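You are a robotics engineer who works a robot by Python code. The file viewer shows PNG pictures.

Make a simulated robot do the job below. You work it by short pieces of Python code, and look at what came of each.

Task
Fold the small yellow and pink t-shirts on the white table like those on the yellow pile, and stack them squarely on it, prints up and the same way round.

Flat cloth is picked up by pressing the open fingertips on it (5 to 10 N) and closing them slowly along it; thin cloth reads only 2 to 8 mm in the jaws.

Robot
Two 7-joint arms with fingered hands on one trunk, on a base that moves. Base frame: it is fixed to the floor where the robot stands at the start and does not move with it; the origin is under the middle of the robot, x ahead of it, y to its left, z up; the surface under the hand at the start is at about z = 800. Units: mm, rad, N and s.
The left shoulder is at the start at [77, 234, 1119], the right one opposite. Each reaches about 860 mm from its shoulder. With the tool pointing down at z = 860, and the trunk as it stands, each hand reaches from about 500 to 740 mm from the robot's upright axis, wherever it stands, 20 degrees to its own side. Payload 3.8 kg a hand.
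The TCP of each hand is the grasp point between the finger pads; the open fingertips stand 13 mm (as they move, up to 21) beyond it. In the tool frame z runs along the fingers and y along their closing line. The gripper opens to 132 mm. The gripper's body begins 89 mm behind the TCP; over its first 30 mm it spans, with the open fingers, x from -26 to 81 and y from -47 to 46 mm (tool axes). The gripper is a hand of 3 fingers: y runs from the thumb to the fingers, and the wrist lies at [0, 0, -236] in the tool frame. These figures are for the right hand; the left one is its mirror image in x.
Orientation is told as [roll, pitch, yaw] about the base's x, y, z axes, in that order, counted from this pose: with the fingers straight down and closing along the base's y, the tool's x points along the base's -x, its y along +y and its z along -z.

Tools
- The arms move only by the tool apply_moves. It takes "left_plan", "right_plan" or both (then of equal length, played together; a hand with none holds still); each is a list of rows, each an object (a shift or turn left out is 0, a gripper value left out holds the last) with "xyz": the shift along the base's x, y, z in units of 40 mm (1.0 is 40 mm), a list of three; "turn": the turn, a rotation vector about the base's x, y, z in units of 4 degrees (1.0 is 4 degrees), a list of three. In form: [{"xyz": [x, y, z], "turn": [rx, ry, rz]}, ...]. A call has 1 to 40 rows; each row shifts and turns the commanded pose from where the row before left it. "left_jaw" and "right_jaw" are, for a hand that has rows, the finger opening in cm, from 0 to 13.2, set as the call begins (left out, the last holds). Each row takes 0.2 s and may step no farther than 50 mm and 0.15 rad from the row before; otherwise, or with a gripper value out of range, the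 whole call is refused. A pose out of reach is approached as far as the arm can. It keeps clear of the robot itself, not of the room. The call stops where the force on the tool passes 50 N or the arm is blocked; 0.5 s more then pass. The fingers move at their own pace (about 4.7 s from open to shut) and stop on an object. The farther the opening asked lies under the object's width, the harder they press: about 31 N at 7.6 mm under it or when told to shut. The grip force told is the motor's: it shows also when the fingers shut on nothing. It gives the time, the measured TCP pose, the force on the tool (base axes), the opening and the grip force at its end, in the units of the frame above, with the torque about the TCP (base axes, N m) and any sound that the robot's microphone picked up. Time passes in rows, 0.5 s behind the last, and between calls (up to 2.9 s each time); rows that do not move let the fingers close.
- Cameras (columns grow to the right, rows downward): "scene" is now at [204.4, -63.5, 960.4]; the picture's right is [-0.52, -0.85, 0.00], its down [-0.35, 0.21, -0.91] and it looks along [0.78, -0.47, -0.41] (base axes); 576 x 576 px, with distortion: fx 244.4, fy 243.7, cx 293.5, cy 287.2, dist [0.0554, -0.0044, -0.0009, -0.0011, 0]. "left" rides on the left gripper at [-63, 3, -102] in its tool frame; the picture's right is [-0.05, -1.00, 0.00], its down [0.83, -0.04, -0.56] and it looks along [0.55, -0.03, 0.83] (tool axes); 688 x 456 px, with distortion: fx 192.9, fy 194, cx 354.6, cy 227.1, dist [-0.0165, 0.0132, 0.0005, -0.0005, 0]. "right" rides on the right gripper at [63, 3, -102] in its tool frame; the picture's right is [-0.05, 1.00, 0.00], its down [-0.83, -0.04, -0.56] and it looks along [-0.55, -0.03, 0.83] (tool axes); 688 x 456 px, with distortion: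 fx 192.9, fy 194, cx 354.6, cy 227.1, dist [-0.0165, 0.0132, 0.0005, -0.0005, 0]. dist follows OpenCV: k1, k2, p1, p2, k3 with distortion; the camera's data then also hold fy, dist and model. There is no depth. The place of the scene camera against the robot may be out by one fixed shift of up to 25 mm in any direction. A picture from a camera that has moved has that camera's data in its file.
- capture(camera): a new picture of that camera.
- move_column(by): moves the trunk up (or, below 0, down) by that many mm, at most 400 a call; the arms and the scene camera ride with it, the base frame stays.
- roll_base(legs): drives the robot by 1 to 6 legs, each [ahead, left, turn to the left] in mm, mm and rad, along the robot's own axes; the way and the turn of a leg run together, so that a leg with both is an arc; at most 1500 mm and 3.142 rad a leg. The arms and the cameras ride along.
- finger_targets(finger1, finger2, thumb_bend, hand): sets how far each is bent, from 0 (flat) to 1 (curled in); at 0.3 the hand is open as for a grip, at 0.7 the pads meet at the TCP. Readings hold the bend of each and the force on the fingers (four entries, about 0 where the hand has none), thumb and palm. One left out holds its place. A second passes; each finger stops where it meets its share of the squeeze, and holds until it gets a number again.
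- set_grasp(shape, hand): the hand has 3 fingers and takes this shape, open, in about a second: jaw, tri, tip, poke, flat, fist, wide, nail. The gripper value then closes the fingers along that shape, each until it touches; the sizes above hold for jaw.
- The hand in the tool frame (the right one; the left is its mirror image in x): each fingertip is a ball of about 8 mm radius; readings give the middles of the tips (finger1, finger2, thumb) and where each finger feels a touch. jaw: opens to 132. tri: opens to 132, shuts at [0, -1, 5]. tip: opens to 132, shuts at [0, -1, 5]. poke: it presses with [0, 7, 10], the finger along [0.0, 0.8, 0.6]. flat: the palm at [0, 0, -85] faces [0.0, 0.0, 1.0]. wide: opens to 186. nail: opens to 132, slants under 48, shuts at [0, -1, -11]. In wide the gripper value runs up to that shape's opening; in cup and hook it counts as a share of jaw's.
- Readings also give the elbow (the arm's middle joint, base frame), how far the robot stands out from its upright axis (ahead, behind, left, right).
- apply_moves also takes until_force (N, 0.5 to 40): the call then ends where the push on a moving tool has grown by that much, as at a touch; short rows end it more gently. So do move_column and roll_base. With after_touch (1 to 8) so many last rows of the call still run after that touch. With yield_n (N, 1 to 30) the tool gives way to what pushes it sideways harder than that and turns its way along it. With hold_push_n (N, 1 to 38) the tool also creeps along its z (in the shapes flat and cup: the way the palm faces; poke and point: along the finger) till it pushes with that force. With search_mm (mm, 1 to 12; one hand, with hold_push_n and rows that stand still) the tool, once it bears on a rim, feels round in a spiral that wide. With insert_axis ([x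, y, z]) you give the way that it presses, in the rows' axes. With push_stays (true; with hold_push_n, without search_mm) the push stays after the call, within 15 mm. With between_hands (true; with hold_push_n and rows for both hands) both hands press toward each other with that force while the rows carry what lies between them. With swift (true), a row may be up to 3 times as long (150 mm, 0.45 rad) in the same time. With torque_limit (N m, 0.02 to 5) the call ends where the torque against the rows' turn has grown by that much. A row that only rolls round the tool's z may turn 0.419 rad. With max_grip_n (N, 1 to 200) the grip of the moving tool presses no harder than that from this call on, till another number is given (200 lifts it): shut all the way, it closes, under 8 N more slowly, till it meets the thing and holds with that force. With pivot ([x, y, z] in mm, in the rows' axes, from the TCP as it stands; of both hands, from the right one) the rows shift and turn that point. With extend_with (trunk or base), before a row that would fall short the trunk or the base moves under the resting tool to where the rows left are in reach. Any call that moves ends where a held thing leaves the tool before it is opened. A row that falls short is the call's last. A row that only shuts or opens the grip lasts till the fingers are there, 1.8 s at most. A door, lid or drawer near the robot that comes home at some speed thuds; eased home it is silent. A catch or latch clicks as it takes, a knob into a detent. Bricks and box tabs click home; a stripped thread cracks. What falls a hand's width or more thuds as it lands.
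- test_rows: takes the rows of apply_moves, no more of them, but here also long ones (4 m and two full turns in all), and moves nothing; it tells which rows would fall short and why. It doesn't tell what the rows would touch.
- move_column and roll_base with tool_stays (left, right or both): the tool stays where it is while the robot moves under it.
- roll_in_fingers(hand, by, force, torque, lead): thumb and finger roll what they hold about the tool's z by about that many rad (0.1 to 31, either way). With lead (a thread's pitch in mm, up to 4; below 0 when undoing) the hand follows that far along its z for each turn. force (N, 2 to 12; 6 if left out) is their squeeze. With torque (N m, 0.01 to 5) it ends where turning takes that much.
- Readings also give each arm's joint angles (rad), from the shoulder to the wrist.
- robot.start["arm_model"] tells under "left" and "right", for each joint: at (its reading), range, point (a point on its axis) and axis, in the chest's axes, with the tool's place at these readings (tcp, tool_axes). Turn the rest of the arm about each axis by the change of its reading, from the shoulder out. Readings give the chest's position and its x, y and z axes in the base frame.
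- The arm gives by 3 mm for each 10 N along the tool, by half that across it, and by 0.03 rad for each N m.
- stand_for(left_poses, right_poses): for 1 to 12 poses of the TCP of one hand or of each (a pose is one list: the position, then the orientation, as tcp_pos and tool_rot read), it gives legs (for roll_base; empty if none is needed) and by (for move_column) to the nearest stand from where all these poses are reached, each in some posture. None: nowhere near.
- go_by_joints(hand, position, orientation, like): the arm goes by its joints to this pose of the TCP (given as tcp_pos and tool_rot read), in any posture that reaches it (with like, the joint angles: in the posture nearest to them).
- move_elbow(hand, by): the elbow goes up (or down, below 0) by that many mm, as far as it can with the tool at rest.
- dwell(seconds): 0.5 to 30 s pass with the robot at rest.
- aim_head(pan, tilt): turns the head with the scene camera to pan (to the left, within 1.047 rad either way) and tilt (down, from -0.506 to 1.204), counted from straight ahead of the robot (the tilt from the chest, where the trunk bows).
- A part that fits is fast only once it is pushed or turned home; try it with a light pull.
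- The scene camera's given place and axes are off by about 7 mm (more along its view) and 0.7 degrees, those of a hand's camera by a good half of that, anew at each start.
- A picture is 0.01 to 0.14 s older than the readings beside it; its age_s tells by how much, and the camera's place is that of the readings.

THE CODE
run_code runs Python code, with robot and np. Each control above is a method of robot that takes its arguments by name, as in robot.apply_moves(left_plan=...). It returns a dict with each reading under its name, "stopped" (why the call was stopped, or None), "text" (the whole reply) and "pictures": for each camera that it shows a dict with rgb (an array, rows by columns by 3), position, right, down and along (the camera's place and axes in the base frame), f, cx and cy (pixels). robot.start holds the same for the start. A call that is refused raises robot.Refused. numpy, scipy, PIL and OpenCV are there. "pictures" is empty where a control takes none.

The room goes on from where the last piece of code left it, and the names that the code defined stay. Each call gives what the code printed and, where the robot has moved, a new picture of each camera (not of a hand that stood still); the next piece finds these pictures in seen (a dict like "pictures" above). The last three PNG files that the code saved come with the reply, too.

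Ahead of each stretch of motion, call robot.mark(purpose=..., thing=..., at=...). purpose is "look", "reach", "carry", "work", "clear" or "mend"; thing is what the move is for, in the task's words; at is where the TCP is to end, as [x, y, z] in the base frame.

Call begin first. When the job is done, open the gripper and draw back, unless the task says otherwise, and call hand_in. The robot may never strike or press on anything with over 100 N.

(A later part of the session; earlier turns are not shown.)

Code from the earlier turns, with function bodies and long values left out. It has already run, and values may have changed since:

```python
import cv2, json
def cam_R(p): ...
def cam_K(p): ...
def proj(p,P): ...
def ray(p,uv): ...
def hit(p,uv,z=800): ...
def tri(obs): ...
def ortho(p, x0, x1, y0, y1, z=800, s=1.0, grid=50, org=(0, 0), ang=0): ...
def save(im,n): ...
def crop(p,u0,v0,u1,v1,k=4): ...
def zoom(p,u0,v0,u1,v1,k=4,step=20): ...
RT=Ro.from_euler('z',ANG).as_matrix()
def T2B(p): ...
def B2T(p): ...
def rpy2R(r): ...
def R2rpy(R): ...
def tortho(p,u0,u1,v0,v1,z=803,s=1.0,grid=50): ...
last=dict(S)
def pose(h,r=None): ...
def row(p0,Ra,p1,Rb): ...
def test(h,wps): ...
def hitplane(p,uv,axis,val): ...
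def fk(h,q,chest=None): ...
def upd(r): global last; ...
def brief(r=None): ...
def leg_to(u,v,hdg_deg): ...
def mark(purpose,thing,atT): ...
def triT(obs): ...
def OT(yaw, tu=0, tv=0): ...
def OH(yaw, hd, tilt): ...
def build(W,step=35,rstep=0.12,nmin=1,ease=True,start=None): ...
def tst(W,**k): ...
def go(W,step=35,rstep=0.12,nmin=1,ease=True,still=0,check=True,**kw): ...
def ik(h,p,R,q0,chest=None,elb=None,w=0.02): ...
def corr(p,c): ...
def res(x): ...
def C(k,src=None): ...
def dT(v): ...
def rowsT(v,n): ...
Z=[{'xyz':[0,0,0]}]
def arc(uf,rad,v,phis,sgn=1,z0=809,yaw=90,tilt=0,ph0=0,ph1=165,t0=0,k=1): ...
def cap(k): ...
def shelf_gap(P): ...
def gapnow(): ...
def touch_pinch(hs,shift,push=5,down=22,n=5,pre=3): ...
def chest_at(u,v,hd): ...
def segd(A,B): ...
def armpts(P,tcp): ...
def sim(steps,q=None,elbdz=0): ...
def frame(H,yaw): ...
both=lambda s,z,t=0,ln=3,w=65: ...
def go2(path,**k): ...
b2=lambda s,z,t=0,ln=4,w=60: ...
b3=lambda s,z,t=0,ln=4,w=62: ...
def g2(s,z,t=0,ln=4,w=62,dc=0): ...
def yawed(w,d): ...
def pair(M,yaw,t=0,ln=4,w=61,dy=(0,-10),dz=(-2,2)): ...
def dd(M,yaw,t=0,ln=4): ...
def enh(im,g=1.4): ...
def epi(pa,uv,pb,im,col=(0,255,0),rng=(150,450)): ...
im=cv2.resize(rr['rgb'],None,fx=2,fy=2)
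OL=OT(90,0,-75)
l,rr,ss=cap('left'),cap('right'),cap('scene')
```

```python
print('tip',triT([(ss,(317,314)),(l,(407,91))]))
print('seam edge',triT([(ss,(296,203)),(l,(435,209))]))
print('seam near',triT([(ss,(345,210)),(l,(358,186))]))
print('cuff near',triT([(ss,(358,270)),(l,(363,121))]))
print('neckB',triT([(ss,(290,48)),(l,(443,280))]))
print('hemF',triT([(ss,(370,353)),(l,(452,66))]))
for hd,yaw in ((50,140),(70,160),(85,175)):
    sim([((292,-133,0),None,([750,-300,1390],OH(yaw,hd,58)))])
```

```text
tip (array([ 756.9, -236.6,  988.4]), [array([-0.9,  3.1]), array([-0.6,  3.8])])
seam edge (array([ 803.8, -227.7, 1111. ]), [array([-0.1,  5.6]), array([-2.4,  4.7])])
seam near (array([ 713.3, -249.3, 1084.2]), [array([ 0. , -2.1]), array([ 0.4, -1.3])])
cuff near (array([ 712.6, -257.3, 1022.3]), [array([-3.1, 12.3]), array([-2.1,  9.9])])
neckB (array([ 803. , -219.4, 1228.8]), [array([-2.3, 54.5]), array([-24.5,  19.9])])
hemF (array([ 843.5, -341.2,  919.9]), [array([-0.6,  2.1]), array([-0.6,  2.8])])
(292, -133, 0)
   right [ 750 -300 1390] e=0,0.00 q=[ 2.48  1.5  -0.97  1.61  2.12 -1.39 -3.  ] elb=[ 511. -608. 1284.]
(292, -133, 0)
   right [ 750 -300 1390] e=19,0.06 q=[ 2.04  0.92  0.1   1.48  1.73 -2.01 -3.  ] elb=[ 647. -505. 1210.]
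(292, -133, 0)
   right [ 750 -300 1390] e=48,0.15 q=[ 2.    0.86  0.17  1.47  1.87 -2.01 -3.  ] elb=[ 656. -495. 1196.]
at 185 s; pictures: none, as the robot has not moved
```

```python
Rt=([705,-280,1340],OH(132,42,55))
def Lpose(B,hd,tilt,back=0):
    # approach from table heading hd, fingers tilted from vertical toward the cloth
    R=OH(hd,hd+180,tilt);p=np.array(B,float)-back*B2T(R[:,2]);return (list(p),R)
Bp=[700,-206,1058]
sim([((292,-133,0),Lpose(Bp,68,62,75),Rt),((292,-133,0),Lpose(Bp,68,62,-15),None)])
go({'right':[Rt],'left':[Lpose(Bp,68,62,75)]},step=15,rstep=0.07,left_jaw=6,still=4);print(gapnow())
l,rr,ss=cap('left'),cap('right'),cap('scene')
save(enh(zoom(l,270,40,480,370,3),1.25),'a.png')
save(enh(zoom(ss,150,0,520,440,2),1.25),'b.png')
```

```text
(292, -133, 0)
   left [ 725. -145. 1093.] e=0,0.00 q=[ 1.87  1.13 -1.15  1.74 -0.5   1.07  0.47] elb=[ 629.  289. 1161.] shelf=53
   right [ 705 -280 1340] e=0,0.00 q=[ 2.86  1.63 -1.41  1.94  2.11 -1.25 -2.73] elb=[ 457. -626. 1297.]  arms=400
(292, -133, 0)
   left [ 695. -218. 1051.] e=0,0.00 q=[ 1.85  0.98 -1.19  1.83 -0.65  0.86  0.58] elb=[ 656.  250. 1140.] shelf=76
t 188.4 stopped None
left T [ 724.7 -144.3 1093.6] rpyT [ 0.  62.1 68. ] F [ 0.9 -1.1 -1.5] gap 59.5 grip 0.0 elb [ 636.  278. 1109.] q [ 1.67  1.04 -0.83  1.72 -0.71  1.2   0.64]
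right T [ 704.6 -279.7 1340. ] rpyT [-55.    0.2 132.3] F [ 1.7 -1.5  0.5] gap 0.0 grip 30.9 elb [ 513. -619. 1267.] q [ 2.32  1.5  -0.72  1.92  1.96 -1.45 -2.63]
base T [ 292. -133.] hdgT -0.2
54
at 189 s; pictures: scene, right, left, a.png, b.png
```

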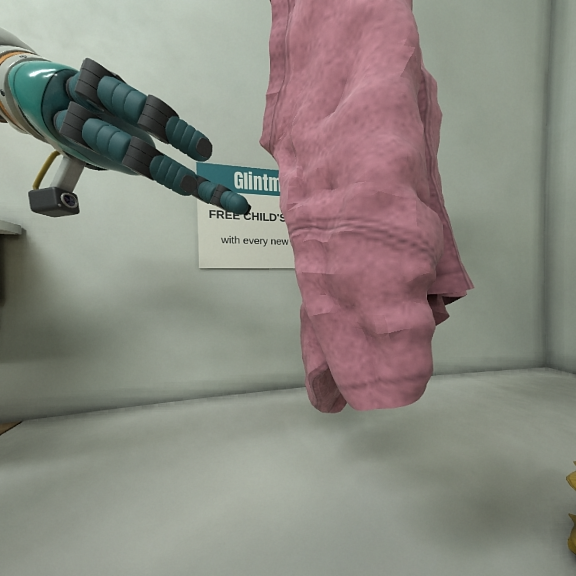

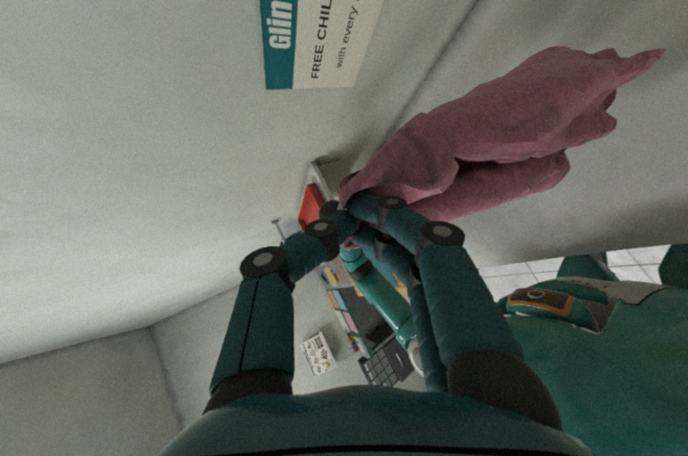

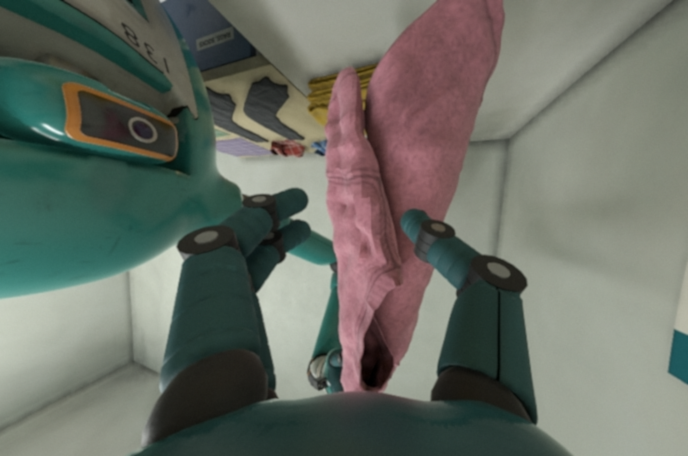

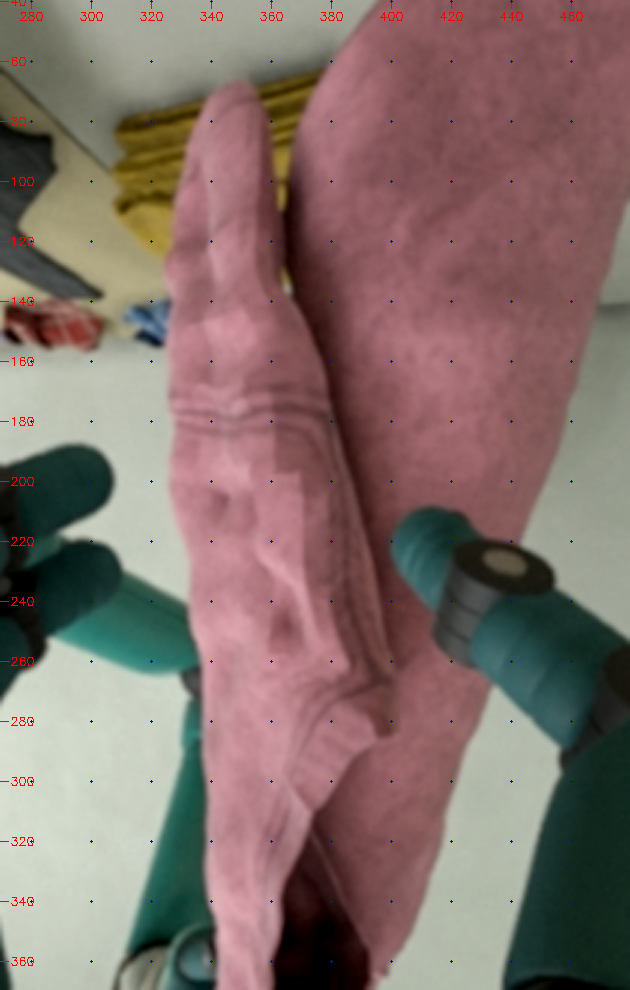

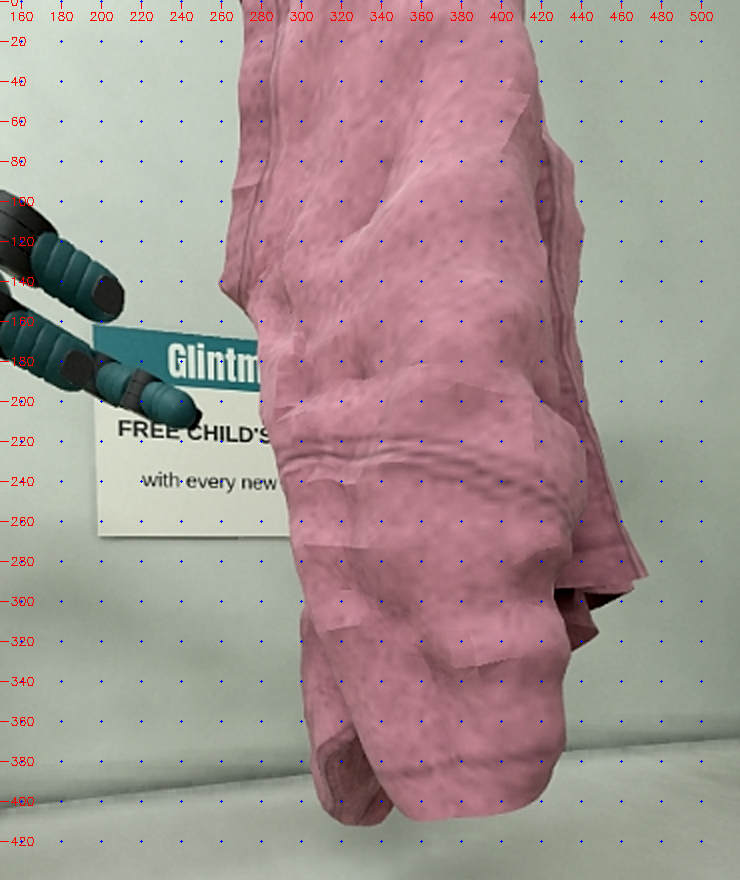

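```python
print('shoulder',triT([(ss,(288,232)),(l,(378,176))]))
print('neck',triT([(ss,(260,141)),(l,(400,283))]))
print('seam mid',triT([(ss,(340,227)),(l,(341,175))]))
print('tip',triT([(ss,(358,409)),(l,(350,67))]))
print(last['left_fingertips'])
```

```text
shoulder (array([ 724.5, -202.1, 1060. ]), [array([-0.8,  5.9]), array([-1.5,  5.5])])
neck (array([ 750.3, -184.6, 1146.4]), [array([2. , 6.6]), array([-3.7,  5.5])])
seam mid (array([ 676.5, -228.6, 1053.8]), [array([-1. ,  7.1]), array([-1.1,  4.2])])
tip (array([ 678.3, -240.5,  933.4]), [array([-1.1,  2. ]), array([0.4, 1.7])])
[[-12.1, 38.4, 4.2], [12.1, 37.2, 5.3], [0.0, -39.0, 4.1]]
at 189 s; pictures: none, as the robot has not moved
```

```python
mark('reach','pink t-shirt, other shoulder',[709,-210,1068])
go({'left':[Lpose([724,-172,1082],66,62),Lpose([709,-210,1068],60,62)]},step=12,left_jaw=6.6);print(gapnow())
l=cap('left');a=crop(l,250,80,470,340,3)
r=upd(robot.apply_moves(left_plan=Z*13,left_jaw=0));brief(r);print(last['left_fingertips'])
l,ss=cap('left'),cap('scene')
save(enh(np.hstack([a,crop(l,250,80,470,340,3)]),1.2),'a.png')
```

```text
t 190.4 stopped None
left T [ 708.2 -210.5 1067.9] rpyT [ 0.5 61.8 60.5] F [ 1.  -0.8 -1.1] gap 65.0 grip 0.0 elb [ 667.  217. 1095.] q [ 1.72  0.83 -0.91  1.62 -0.76  1.21  0.59]
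right T [ 704.6 -279.7 1340.1] rpyT [-55.    0.2 132.3] F [ 1.6 -1.3  0.4] gap 0.0 grip 30.6 elb [ 513. -619. 1267.] q [ 2.32  1.5  -0.72  1.92  1.96 -1.45 -2.63]
base T [ 292. -133.] hdgT -0.2
71
t 197.2 stopped None
left T [ 708.6 -209.9 1067.9] rpyT [ 0.5 61.8 60.7] F [ 1.  -0.9 -0.9] gap 0.0 grip 30.6 elb [ 667.  218. 1095.] q [ 1.72  0.84 -0.91  1.63 -0.76  1.21  0.59]
right T [ 704.6 -279.6 1340. ] rpyT [-55.    0.2 132.3] F [ 1.8 -1.4  0.2] gap 0.0 grip 30.9 elb [ 513. -619. 1267.] q [ 2.32  1.5  -0.72  1.92  1.96 -1.45 -2.63]
base T [ 292. -133.] hdgT -0.2
[[-12.5, -3.1, 3.0], [12.1, 6.5, 6.3], [-0.4, -1.1, 4.4]]
at 197 s; pictures: scene, left, a.png
```

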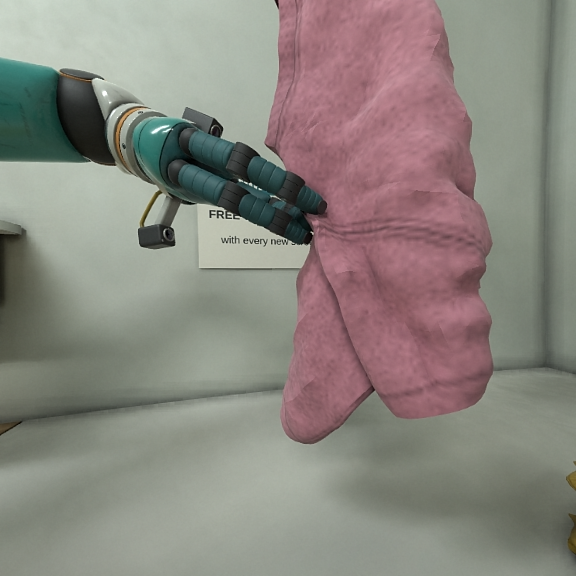

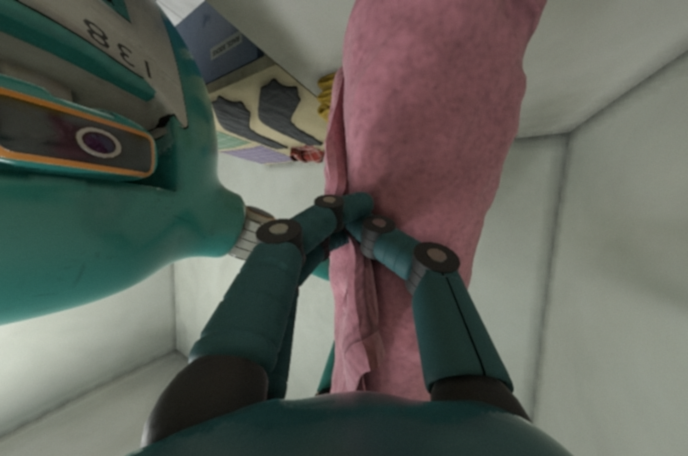

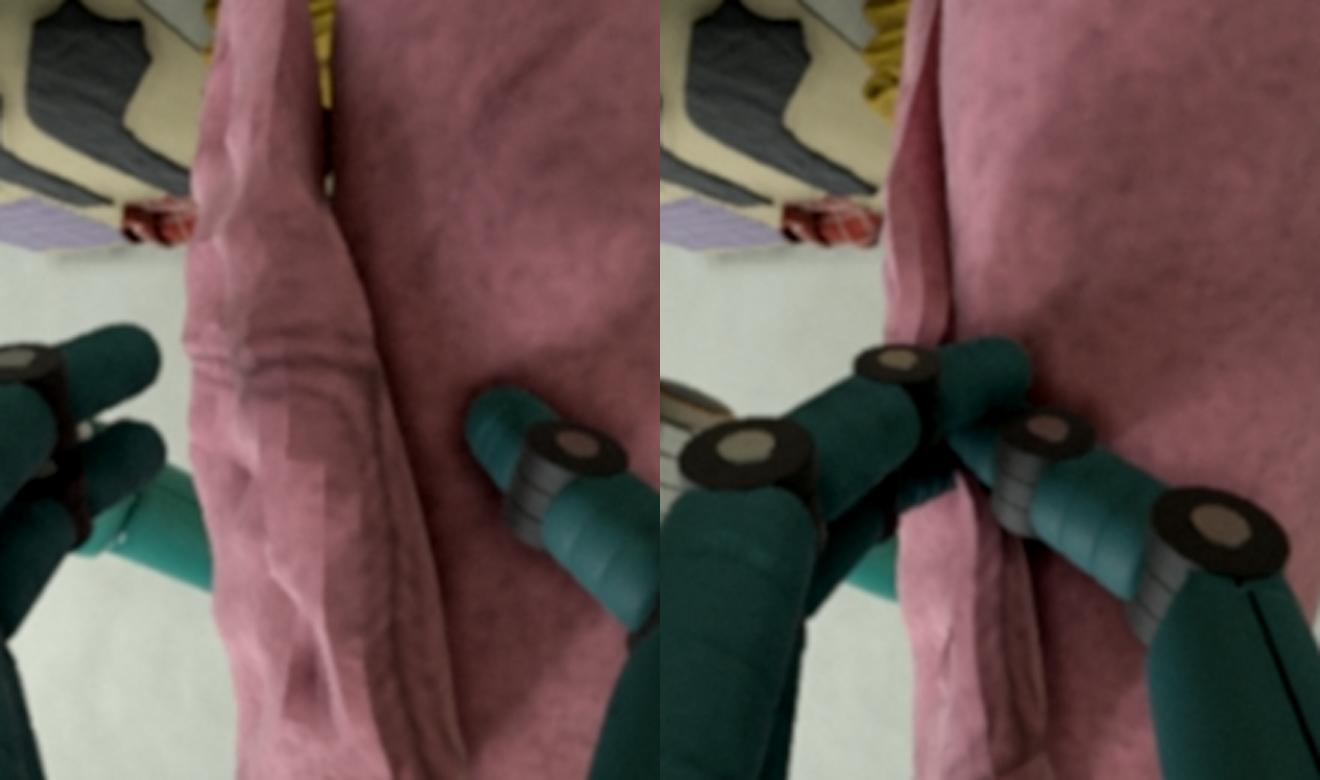

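```python
save(enh(zoom(ss,260,160,380,290,8),1.3),'a.png')
save(enh(zoom(l,310,170,400,270,9),1.6),'b.png')
```

```text
at 197 s; pictures: a.png, b.png
```

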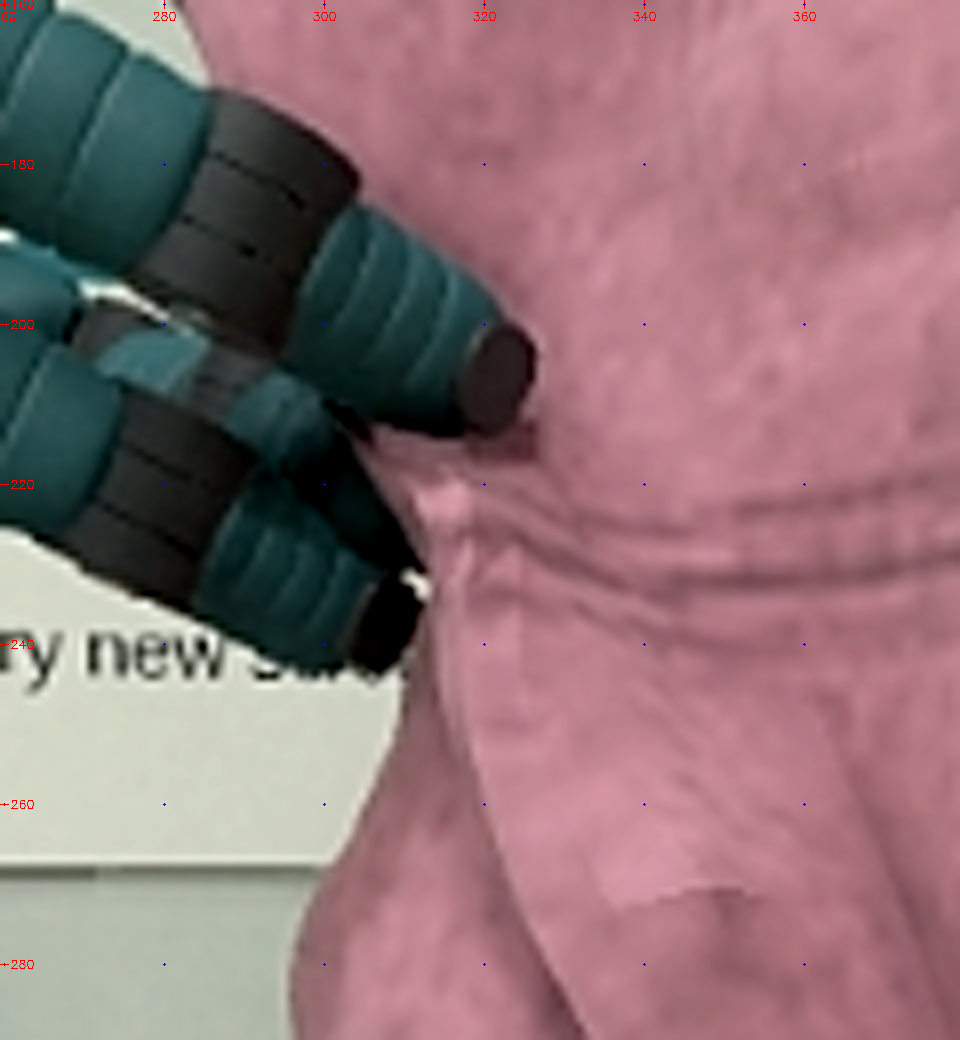

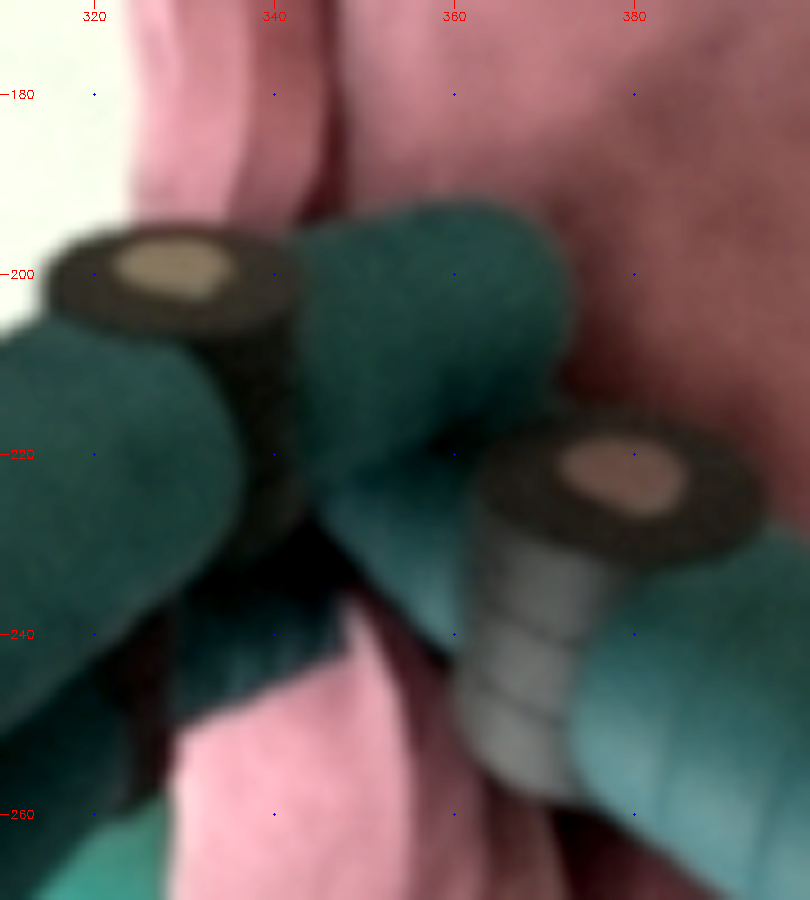

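```python
mark('carry','pink t-shirt, spread by both shoulders',[670,-100,1290])
go({'left':[([700,-175,1095],OH(68,245,58)),([680,-135,1160],OH(85,255,48))],'right':[([720,-290,1335],OH(130,40,55)),([755,-315,1325],OH(125,35,52))]},step=14,rstep=0.08);print(gapnow(),last['left_fingertips'])
l,rr,ss=cap('left'),cap('right'),cap('scene')
```

```text
t 199.9 stopped None
left T [ 680.3 -134.7 1160. ] rpyT [10.7 47.1 89.1] F [ 0.6 -0.8 -1.7] gap 0.0 grip 31.2 elb [ 617.  286. 1201.] q [ 2.01  1.18 -0.93  1.87 -0.75  1.23  1.17]
right T [ 755.2 -314.5 1324.6] rpyT [-5.19e+01  1.00e-01  1.25e+02] F [ 1.4 -1.4  0.3] gap 0.0 grip 31.3 elb [ 518. -618. 1262.] q [ 2.3   1.5  -0.79  1.83  1.87 -1.49 -2.66]
base T [ 292. -133.] hdgT -0.2
122 [[-12.5, -3.1, 3.0], [12.1, 6.5, 6.3], [-0.4, 0.4, 3.3]]
at 201 s; pictures: scene, right, left
```

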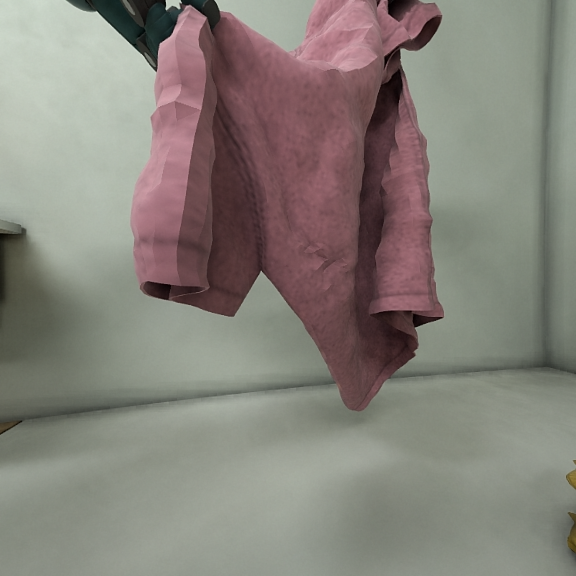

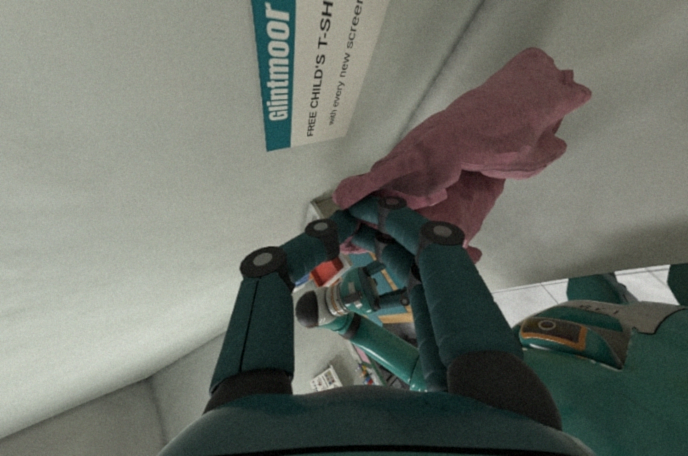

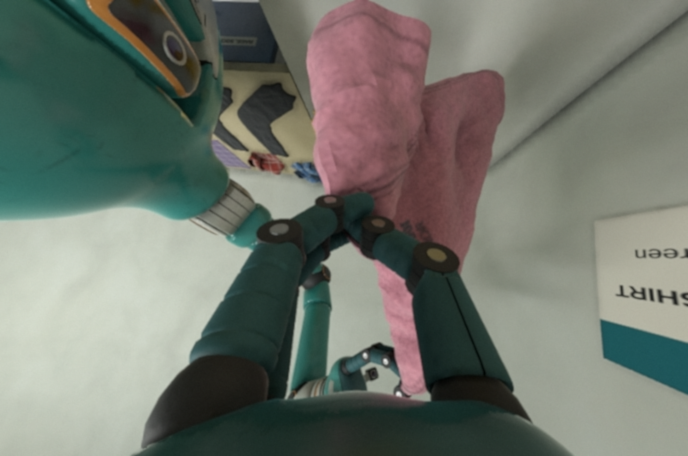

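```python
B3=(235,-95,22)
lay=[(([690,-140,1270],OT(115,30,-28)),([835,-405,1270],OT(112,42,12))),
(([610,-340,1250],OT(150,20,-45)),([905,-360,1250],OT(125,42,-15))),
(([610,-190,1080],OT(160,10,-35)),([910,-190,1080],OT(140,25,-20))),
(([610,-30,930],OT(170,5,-25)),([910,-30,930],OT(155,18,-15))),
(([610,70,835],OT(175,0,-20)),([910,70,835],OT(160,18,-10)))]
sim([((292,-133,0),)+lay[0]]+[(B3,)+x for x in lay]);
```

```text
(292, -133, 0)
   left [ 690 -140 1270] e=0,0.00 q=[ 2.34  0.95 -0.72  1.91 -1.4   1.68  2.09] elb=[ 627.  210. 1284.] shelf=170
   right [ 835 -405 1270] e=0,0.00 q=[ 2.59  1.58 -1.42  1.72  1.79 -1.42 -2.76] elb=[ 493. -621. 1280.]  arms=356
(235, -95, 22)
   left [ 690 -140 1270] e=0,0.00 q=[ 2.43  0.44 -0.81  1.38 -1.52  1.5   1.69] elb=[ 495.  202. 1284.] shelf=286
   right [ 835 -405 1270] e=0,0.00 q=[ 1.38  2.25 -0.42  1.63  1.99 -1.38 -3.  ] elb=[ 458. -560. 1271.]  arms=355
(235, -95, 22)
   left [ 610 -340 1250] e=0,0.00 q=[ 2.49  0.07 -0.76  1.28 -1.59  1.24  2.58] elb=[ 504.   84. 1262.] shelf=292
   right [ 905 -360 1250] e=6,0.02 q=[ 0.2   2.26  0.64  1.55  1.54 -1.53 -3.  ] elb=[ 540. -489. 1304.]  arms=147
(235, -95, 22)
   left [ 610 -190 1080] e=0,0.00 q=[ 2.16  0.43 -1.03  1.79 -1.44  1.18  2.74] elb=[ 524.  230. 1194.] shelf=232
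   right [ 910 -190 1080] e=8,0.02 q=[-0.88  2.57  1.61  1.42  1.38 -1.76 -2.99] elb=[ 651. -376. 1235.]  arms=202
(235, -95, 22)
   left [610 -30 930] e=0,0.00 q=[ 1.89  0.77 -1.22  2.01 -1.46  1.16  2.67] elb=[ 477.  346. 1131.] shelf=207
   right [910 -30 930] e=94,0.24 q=[-1.09  2.57  1.58  1.64  1.41 -1.35 -2.99] elb=[ 663. -382. 1193.]  arms=248
(235, -95, 22)
   left [610  70 835] e=0,0.00 q=[ 1.71  0.91 -1.31  1.95 -1.49  1.18  2.48] elb=[ 435.  391. 1088.] shelf=167
   right [910  70 835] e=161,0.36 q=[-1.15  2.57  1.47  1.73  1.35 -1.02 -2.94] elb=[ 666. -386. 1178.]  arms=265
at 201 s; pictures: none, as the robot has not moved
```

```python
B3=(245,-105,9)
lay=[(([690,-140,1270],OT(115,30,-28)),([835,-405,1270],OT(105,42,12))),
(([610,-330,1250],OT(150,20,-45)),([905,-345,1250],OT(108,42,5))),
(([610,-190,1080],OT(160,10,-35)),([910,-190,1080],OT(125,28,5))),
(([610,-40,930],OT(170,5,-25)),([910,-40,930],OT(135,24,10))),
(([610,55,835],OT(175,0,-20)),([910,55,835],OT(140,22,12)))]
sim([(B3,)+x for x in lay]);
```

```text
(245, -105, 9)
   left [ 690 -140 1270] e=0,0.00 q=[ 2.38  0.71 -0.82  1.63 -1.5   1.57  1.88] elb=[ 554.  214. 1284.] shelf=232
   right [ 835 -405 1270] e=0,0.00 q=[ 2.97  1.73 -1.89  1.63  1.79 -1.41 -2.77] elb=[ 473. -587. 1272.]  arms=356
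(245, -105, 9)
   left [ 610 -330 1250] e=0,0.00 q=[ 2.39  0.32 -0.79  1.55 -1.64  1.32  2.8 ] elb=[ 574.   94. 1262.] shelf=229
   right [ 905 -345 1250] e=0,0.00 q=[ 2.43  1.48 -1.37  1.5   1.56 -1.47 -2.73] elb=[ 554. -533. 1272.]  arms=202
(245, -105, 9)
   left [ 610 -190 1080] e=0,0.00 q=[ 2.09  0.7  -0.99  2.03 -1.48  1.21  2.95] elb=[ 584.  234. 1194.] shelf=178
   right [ 910 -190 1080] e=0,0.00 q=[ 2.05  1.11 -1.16  1.54  1.42 -1.52 -2.7 ] elb=[ 643. -451. 1203.]  arms=241
(245, -105, 9)
   left [610 -40 930] e=0,0.00 q=[ 1.79  1.05 -1.15  2.26 -1.52  1.16  2.86] elb=[ 528.  352. 1131.] shelf=197
   right [910 -40 930] e=0,0.00 q=[ 1.91  0.73 -1.26  1.36  1.27 -1.3  -2.68] elb=[ 680. -347. 1131.]  arms=252
(245, -105, 9)
   left [610  55 835] e=0,0.00 q=[ 1.52  1.21 -1.19  2.21 -1.57  1.16  2.64] elb=[ 474.  401. 1088.] shelf=171
   right [910  55 835] e=0,0.00 q=[ 1.86  0.4  -1.36  0.98  1.25 -1.11 -2.8 ] elb=[ 671. -249. 1084.]  arms=243
at 201 s; pictures: none, as the robot has not moved
```

```python
r=upd(robot.roll_base(legs=[leg_to(*B3)]));brief(r)
go({'left':[([660,-75,1230],OT(105,15,-38)),([690,-130,1275],OT(112,28,-30))],'right':[([770,-290,1305],OT(118,46,22)),([825,-395,1280],OT(103,42,10))]},step=18,rstep=0.08,still=3);print(gapnow(),last['left_fingertips'])
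l,rr,ss=cap('left'),cap('right'),cap('scene')
```

```text
t 205.7 stopped None
left T [ 628.   -43.3 1160.5] rpyT [10.8 47.2 98.7] F [ 0.5 -0.7 -1.7] gap 0.0 grip 31.6 elb [ 498.  363. 1201.] q [ 2.01  1.18 -0.93  1.87 -0.75  1.22  1.17]
right T [ 731.  -208.6 1325.5] rpyT [-5.200e+01  1.000e-01  1.343e+02] F [ 1.7 -1.   0.1] gap 0.0 grip 30.9 elb [ 546. -546. 1262.] q [ 2.3   1.5  -0.79  1.83  1.87 -1.49 -2.66]
base T [ 242. -112.] hdgT 9.1
t 209.7 stopped None
left T [ 691.  -130.5 1274.6] rpyT [-17.   37.5 106.1] F [ 0.8 -2.2 -2. ] gap 0.0 grip 31.0 elb [ 507.  242. 1329.] q [ 2.57  0.87 -1.15  1.61 -1.22  1.32  1.72]
right T [ 826.2 -394.8 1279.3] rpyT [-43.3   0.  103.3] F [ 1.2 -0.2  0.3] gap 0.0 grip 30.7 elb [ 515. -580. 1242.] q [ 2.22  1.66 -0.92  1.63  1.63 -1.66 -2.67]
base T [ 242. -112.] hdgT 9.1
295 [[-11.6, -3.8, 2.7], [12.1, 6.5, 6.3], [-0.2, 0.6, 1.4]]
at 211 s; pictures: scene, right, left
```

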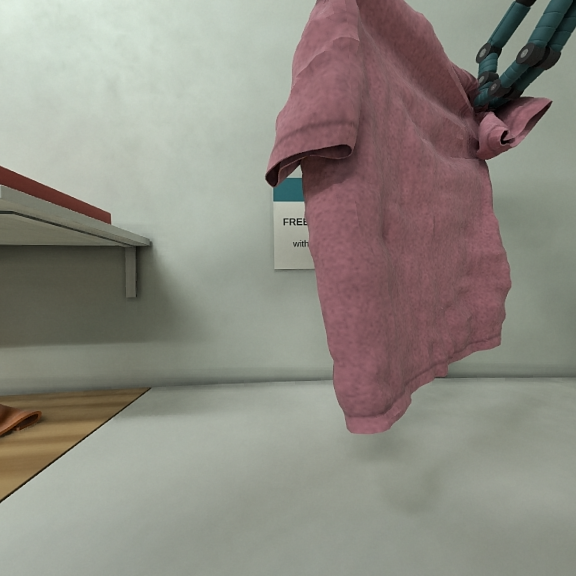

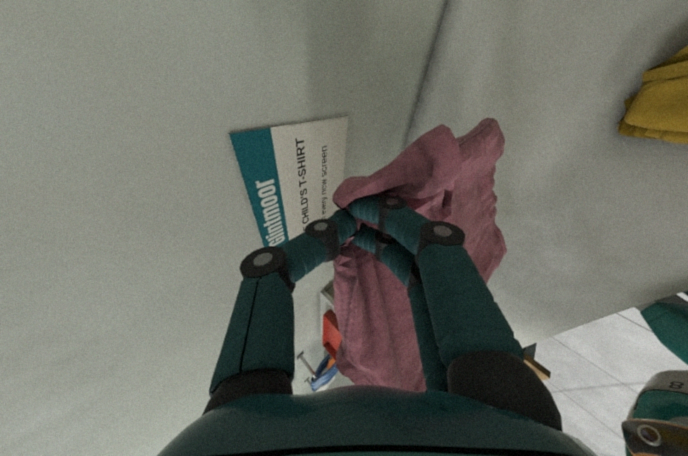

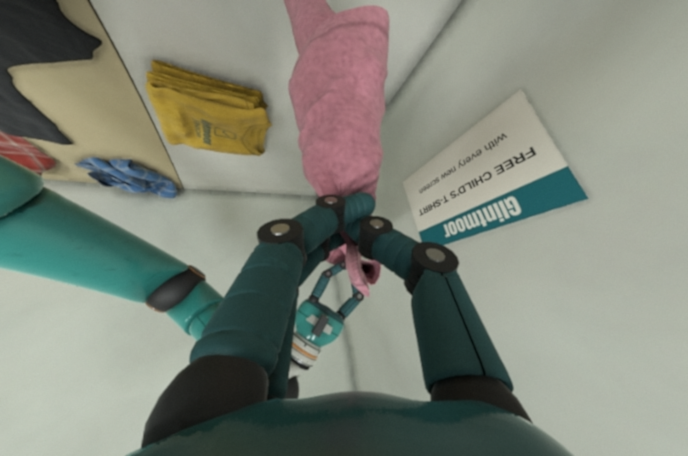

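```python
pl,pr=B2T(pose('left')[0]),B2T(pose('right')[0])
e=(pr-pl);e[2]=0;e/=np.linalg.norm(e);nrm=np.array([-e[1],e[0],0])
def planeview(p,o,e,x0,x1,z0,z1,s=1.6):
    X,Zz=np.meshgrid(x0+np.arange(int((x1-x0)*s))/s,z1-np.arange(int((z1-z0)*s))/s)
    P=np.stack([o[0]+e[0]*X,o[1]+e[1]*X,Zz],-1)@RT.T
    uv=proj(p,P).reshape(*X.shape,2).astype(np.float32);im=cv2.remap(p['rgb'],uv[...,0],uv[...,1],cv2.INTER_CUBIC)
    for x in range(x0,x1,50): cv2.line(im,(int((x-x0)*s),0),(int((x-x0)*s),im.shape[0]),(0,0,255),1);cv2.putText(im,str(x),(int((x-x0)*s)+2,12),0,.4,(255,0,0),1)
    for z in range(z0,z1,50): cv2.line(im,(0,int((z1-z)*s)),(im.shape[1],int((z1-z)*s)),(0,0,255),1);cv2.putText(im,str(z),(2,int((z1-z)*s)-2),0,.4,(255,0,0),1)
    return im
save(enh(planeview(ss,pl,e,-150,450,800,1350),1.25),'a.png')
save(enh(crop(ss,420,40,570,200,6),1.3),'b.png')
```

```text
at 211 s; pictures: a.png, b.png
```

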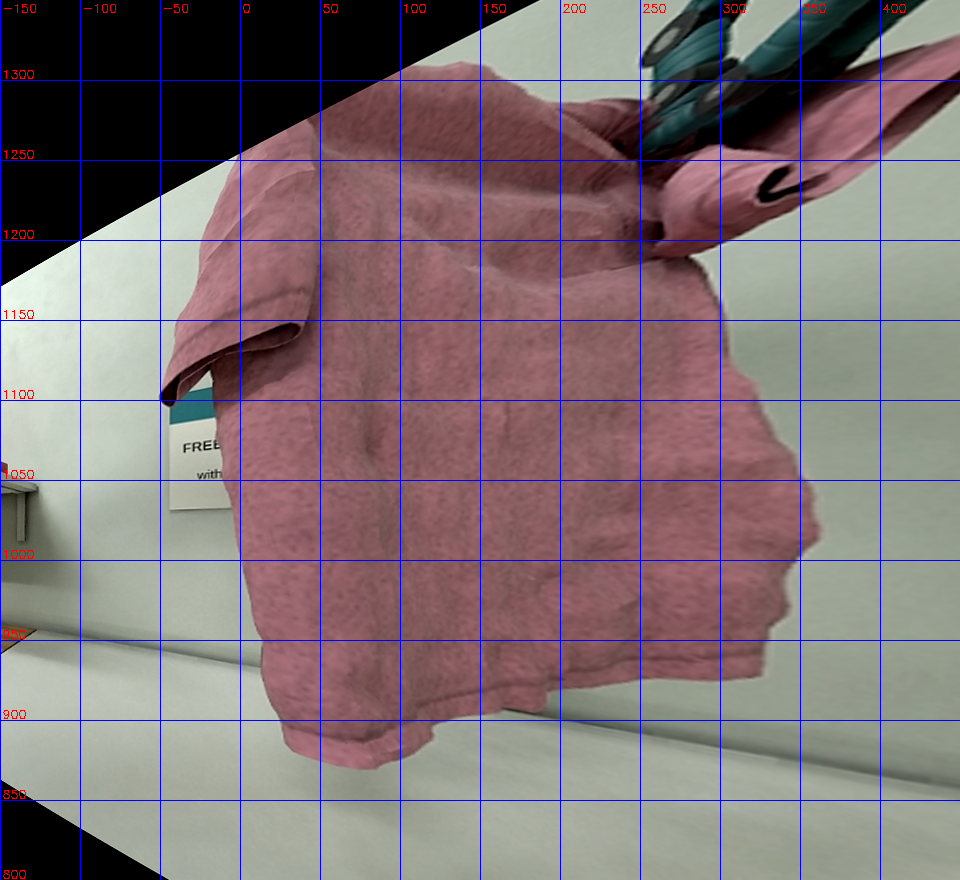

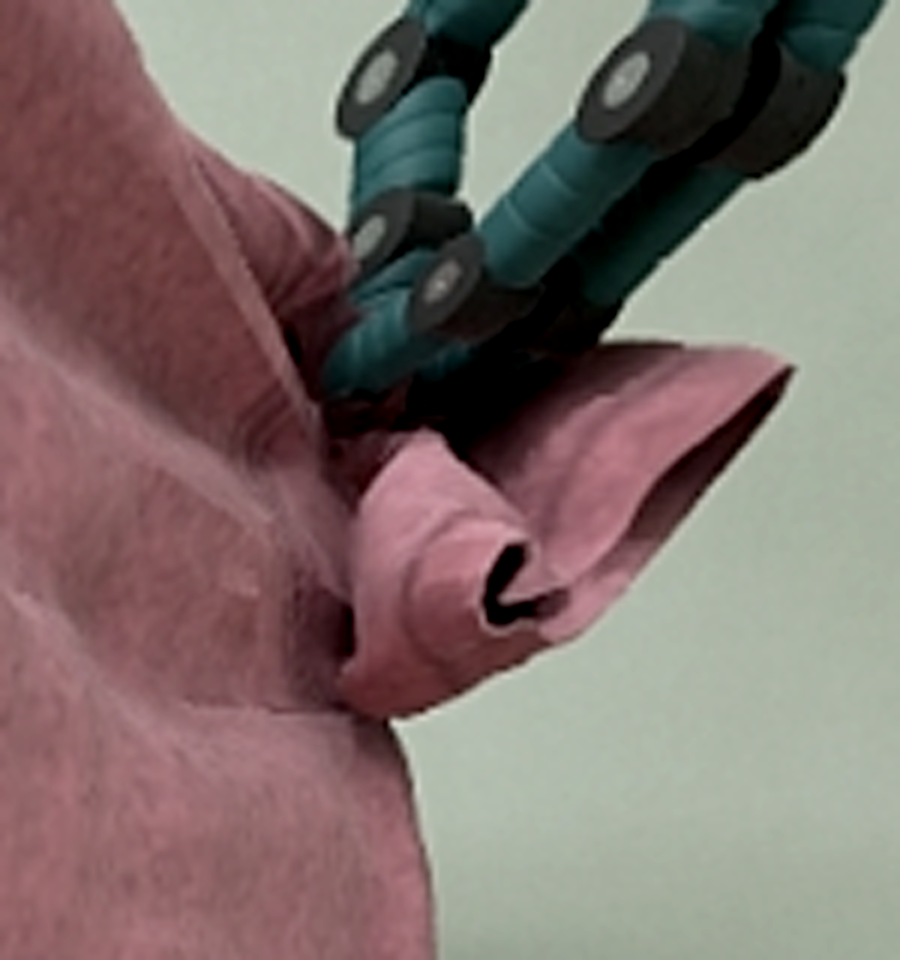

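```python
def sep(W): return [round(float(np.linalg.norm(np.array(a[0])-np.array(b[0])))) for a,b in W]
def pr2(M,hd,d=290):
    e=np.array([np.cos(np.radians(hd)),np.sin(np.radians(hd)),0])*d/2
    return np.array(M)+e,np.array(M)-e
W=[]
for M,hd,dz,Rl,Rr in [([755,-295,1262],138,6,OT(124,26,-36),OT(105,42,8)),([752,-330,1240],160,12,OT(136,22,-42),OT(106,42,6)),([750,-355,1215],178,14,OT(143,18,-44),OT(108,40,4))]:
    a,b=pr2(M,hd);a[2]+=dz;b[2]-=dz;W.append(((list(a),Rl),(list(b),Rr)))
print(sep(W),[np.round(w[0][0]) for w in W])
mark('carry','pink t-shirt, lay it face down',[605,75,835])
go2(W,step=16,rstep=0.07,still=2);print(last['left_fingertips'])
r=upd(robot.aim_head(pan=-0.45,tilt=0.2))
l,rr,ss=cap('left'),cap('right'),cap('scene')
```

```text
[290, 291, 291] [array([ 647., -198., 1268.]), array([ 616., -280., 1252.]), array([ 605., -350., 1229.])]
t 214.9 stopped None
left T [ 605.7 -350.  1228.6] rpyT [ 29.   39.6 153.8] F [ 4.1 -0.8 -2.8] gap 0.0 grip 31.2 elb [ 525.  105. 1336.] q [ 2.66  0.45 -1.23  1.53 -1.28  0.94  2.64]
right T [ 893.7 -360.9 1201.3] rpyT [-39.6   7.7 104.9] F [-2.3 -1.7  0.6] gap 0.0 grip 30.6 elb [ 559. -554. 1226.] q [ 2.08  1.51 -1.    1.62  1.46 -1.55 -2.69]
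base T [ 242. -112.] hdgT 9.1
[[-11.6, -3.8, 2.7], [11.6, 6.2, 6.8], [0.5, 2.4, 1.9]]
at 216 s; pictures: scene, right, left
```

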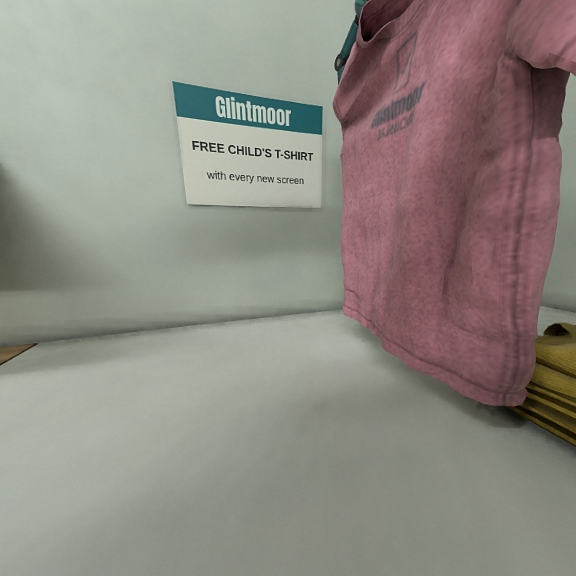

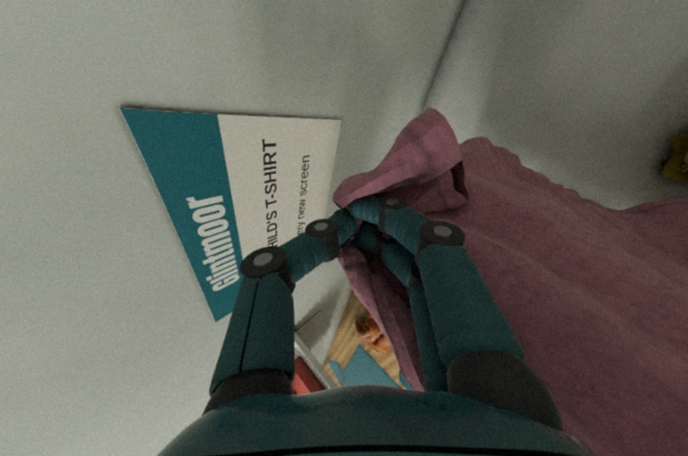

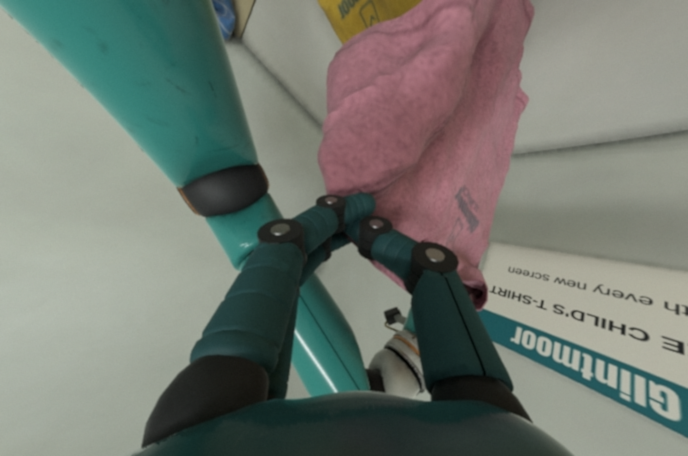

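```python
def lw(v,z,k,d=282):
    # k: 0 at the start of the stroke, 1 at its end
    off=10+18*k;dz=14*(1-k)
    Rl=OT(143+27*k,18-16*k,-44+22*k);Rr=OT(108+32*k,40-20*k,4+4*k)
    return (([748-d/2,v+off/2,z+dz],Rl),([748+d/2,v-off/2,z-dz],Rr))
go2([lw(-335,1185,0.03),lw(-298,1155,0.1),lw(-235,1100,0.28),lw(-160,1032,0.48)],step=20,rstep=0.07);print(last['left_fingertips'])
l,rr,ss=cap('left'),cap('right'),cap('scene')
```

```text
t 220.0 stopped None
left T [ 605.9 -150.3 1039.4] rpyT [ 28.2  22.3 161.7] F [ 1.3 -0.9 -2. ] gap 0.0 grip 30.9 elb [ 535.  276. 1264.] q [ 2.34  0.93 -1.42  2.17 -1.36  0.84  2.81]
right T [ 889.4 -169.  1024.7] rpyT [-28.9  11.  120.4] F [ 0.4 -1.   0. ] gap 0.0 grip 30.9 elb [ 644. -459. 1180.] q [ 1.96  1.11 -1.19  1.71  1.32 -1.43 -2.5 ]
base T [ 242. -112.] hdgT 9.1
[[-12.1, -4.2, 1.9], [11.6, 6.2, 6.8], [0.5, 2.4, 1.9]]
at 221 s; pictures: scene, right, left
```

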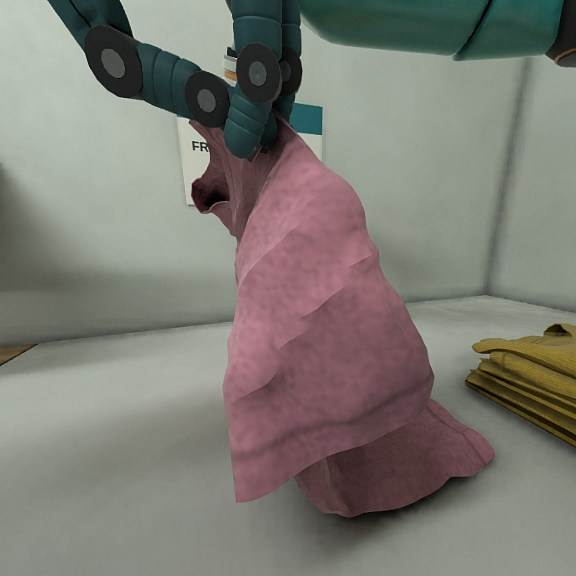

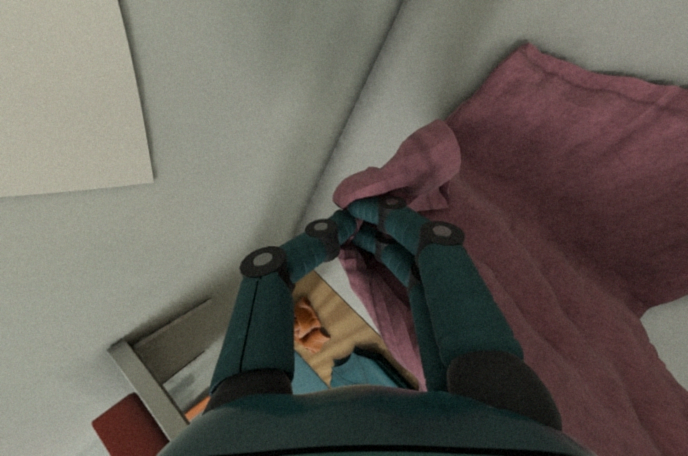

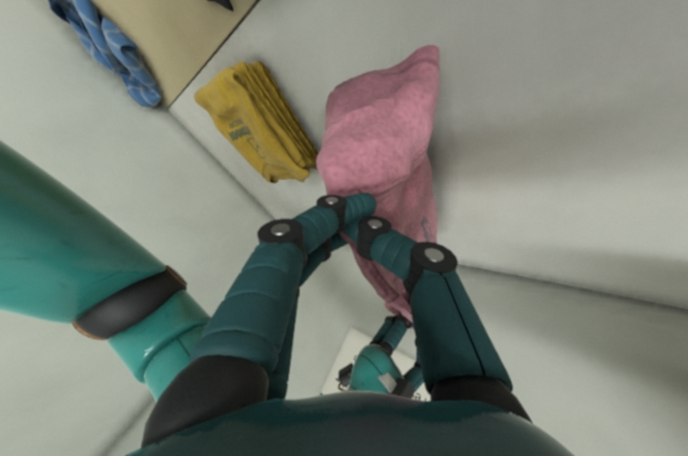

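```python
go2([lw(-85,975,0.66),lw(-10,925,0.84),lw(58,888,0.97)],step=20,rstep=0.07);print(gapnow())
r=upd(robot.aim_head(pan=-0.05,tilt=0.4))
l,rr,ss=cap('left'),cap('right'),cap('scene')
```

```text
t 224.7 stopped None
left T [606.4  72.4 888.6] rpyT [ 21.6   6.4 170.2] F [ 0.9 -0.6 -1.1] gap 0.0 grip 31.4 elb [ 445.  404. 1194.] q [ 2.02  1.4  -1.66  2.27 -1.32  0.9   2.41]
right T [889.2  43.7 888. ] rpyT [-19.8  10.1 137.4] F [ 0.5 -0.9 -0.2] gap 0.0 grip 31.4 elb [ 671. -255. 1111.] q [ 1.94  0.44 -1.3   1.07  1.27 -1.3  -2.76]
base T [ 242. -112.] hdgT 9.1
169
at 226 s; pictures: scene, right, left
```

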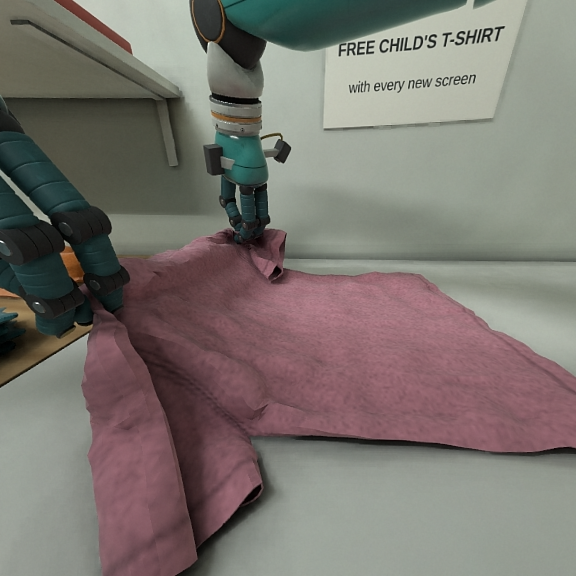

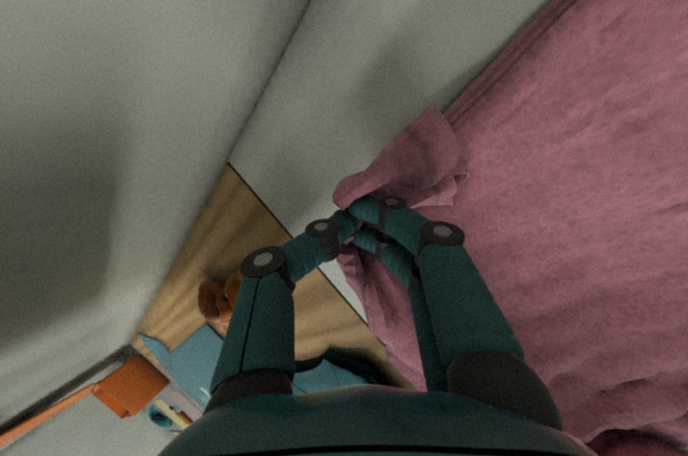

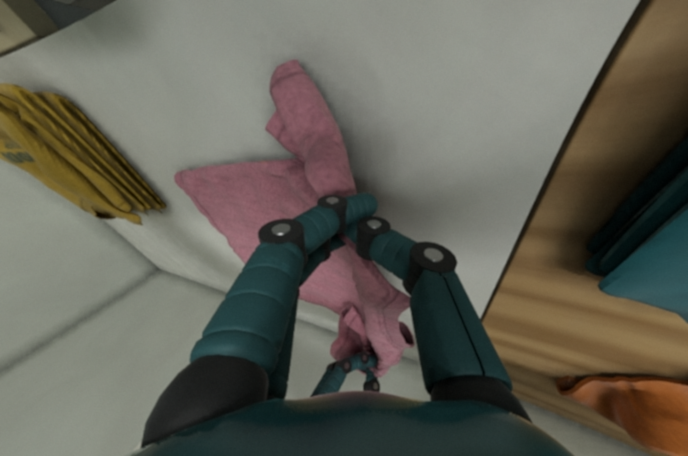

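```python
brief()
ps=cap('scene'); pl=cap('left'); pr=cap('right')
save(ps['rgb'],'s.png') if False else None
print(lw(66,860,1))
```

```text
t 226.2 stopped None
left T [606.8  72.3 888.4] rpyT [ 21.5   6.4 170.2] F [ 0.9 -0.7 -1.2] gap 0.0 grip 31.1 elb [ 445.  405. 1194.] q [ 2.02  1.4  -1.66  2.27 -1.32  0.9   2.41]
right T [889.4  43.9 887.7] rpyT [-19.9  10.1 137.4] F [ 0.5 -1.   0. ] gap 0.0 grip 30.6 elb [ 671. -255. 1111.] q [ 1.94  0.44 -1.3   1.06  1.27 -1.3  -2.76]
base T [ 242. -112.] hdgT 9.1
(([607.0, 80.0, 860], array([[ 0.87527056, -0.47464647, -0.09280178],
       [-0.47348277, -0.80186933, -0.36444431],
       [ 0.0985673 ,  0.36292742, -0.92658954]])), ([889.0, 52.0, 860], array([[ 0.47485494, -0.79995397,  0.36686022],
       [-0.86279341, -0.50533798,  0.01486831],
       [ 0.17349444, -0.32358487, -0.93015725]])))
at 226 s; pictures: none, as the robot has not moved
```

```python
save(zoom(ps,100,150,576,500,k=2,step=50),'s.png'); save(crop(pl,0,0,688,456,k=2),'l.png'); save(crop(pr,0,0,688,456,k=2),'r.png')
```

```text
at 226 s; pictures: s.png, l.png, r.png
```

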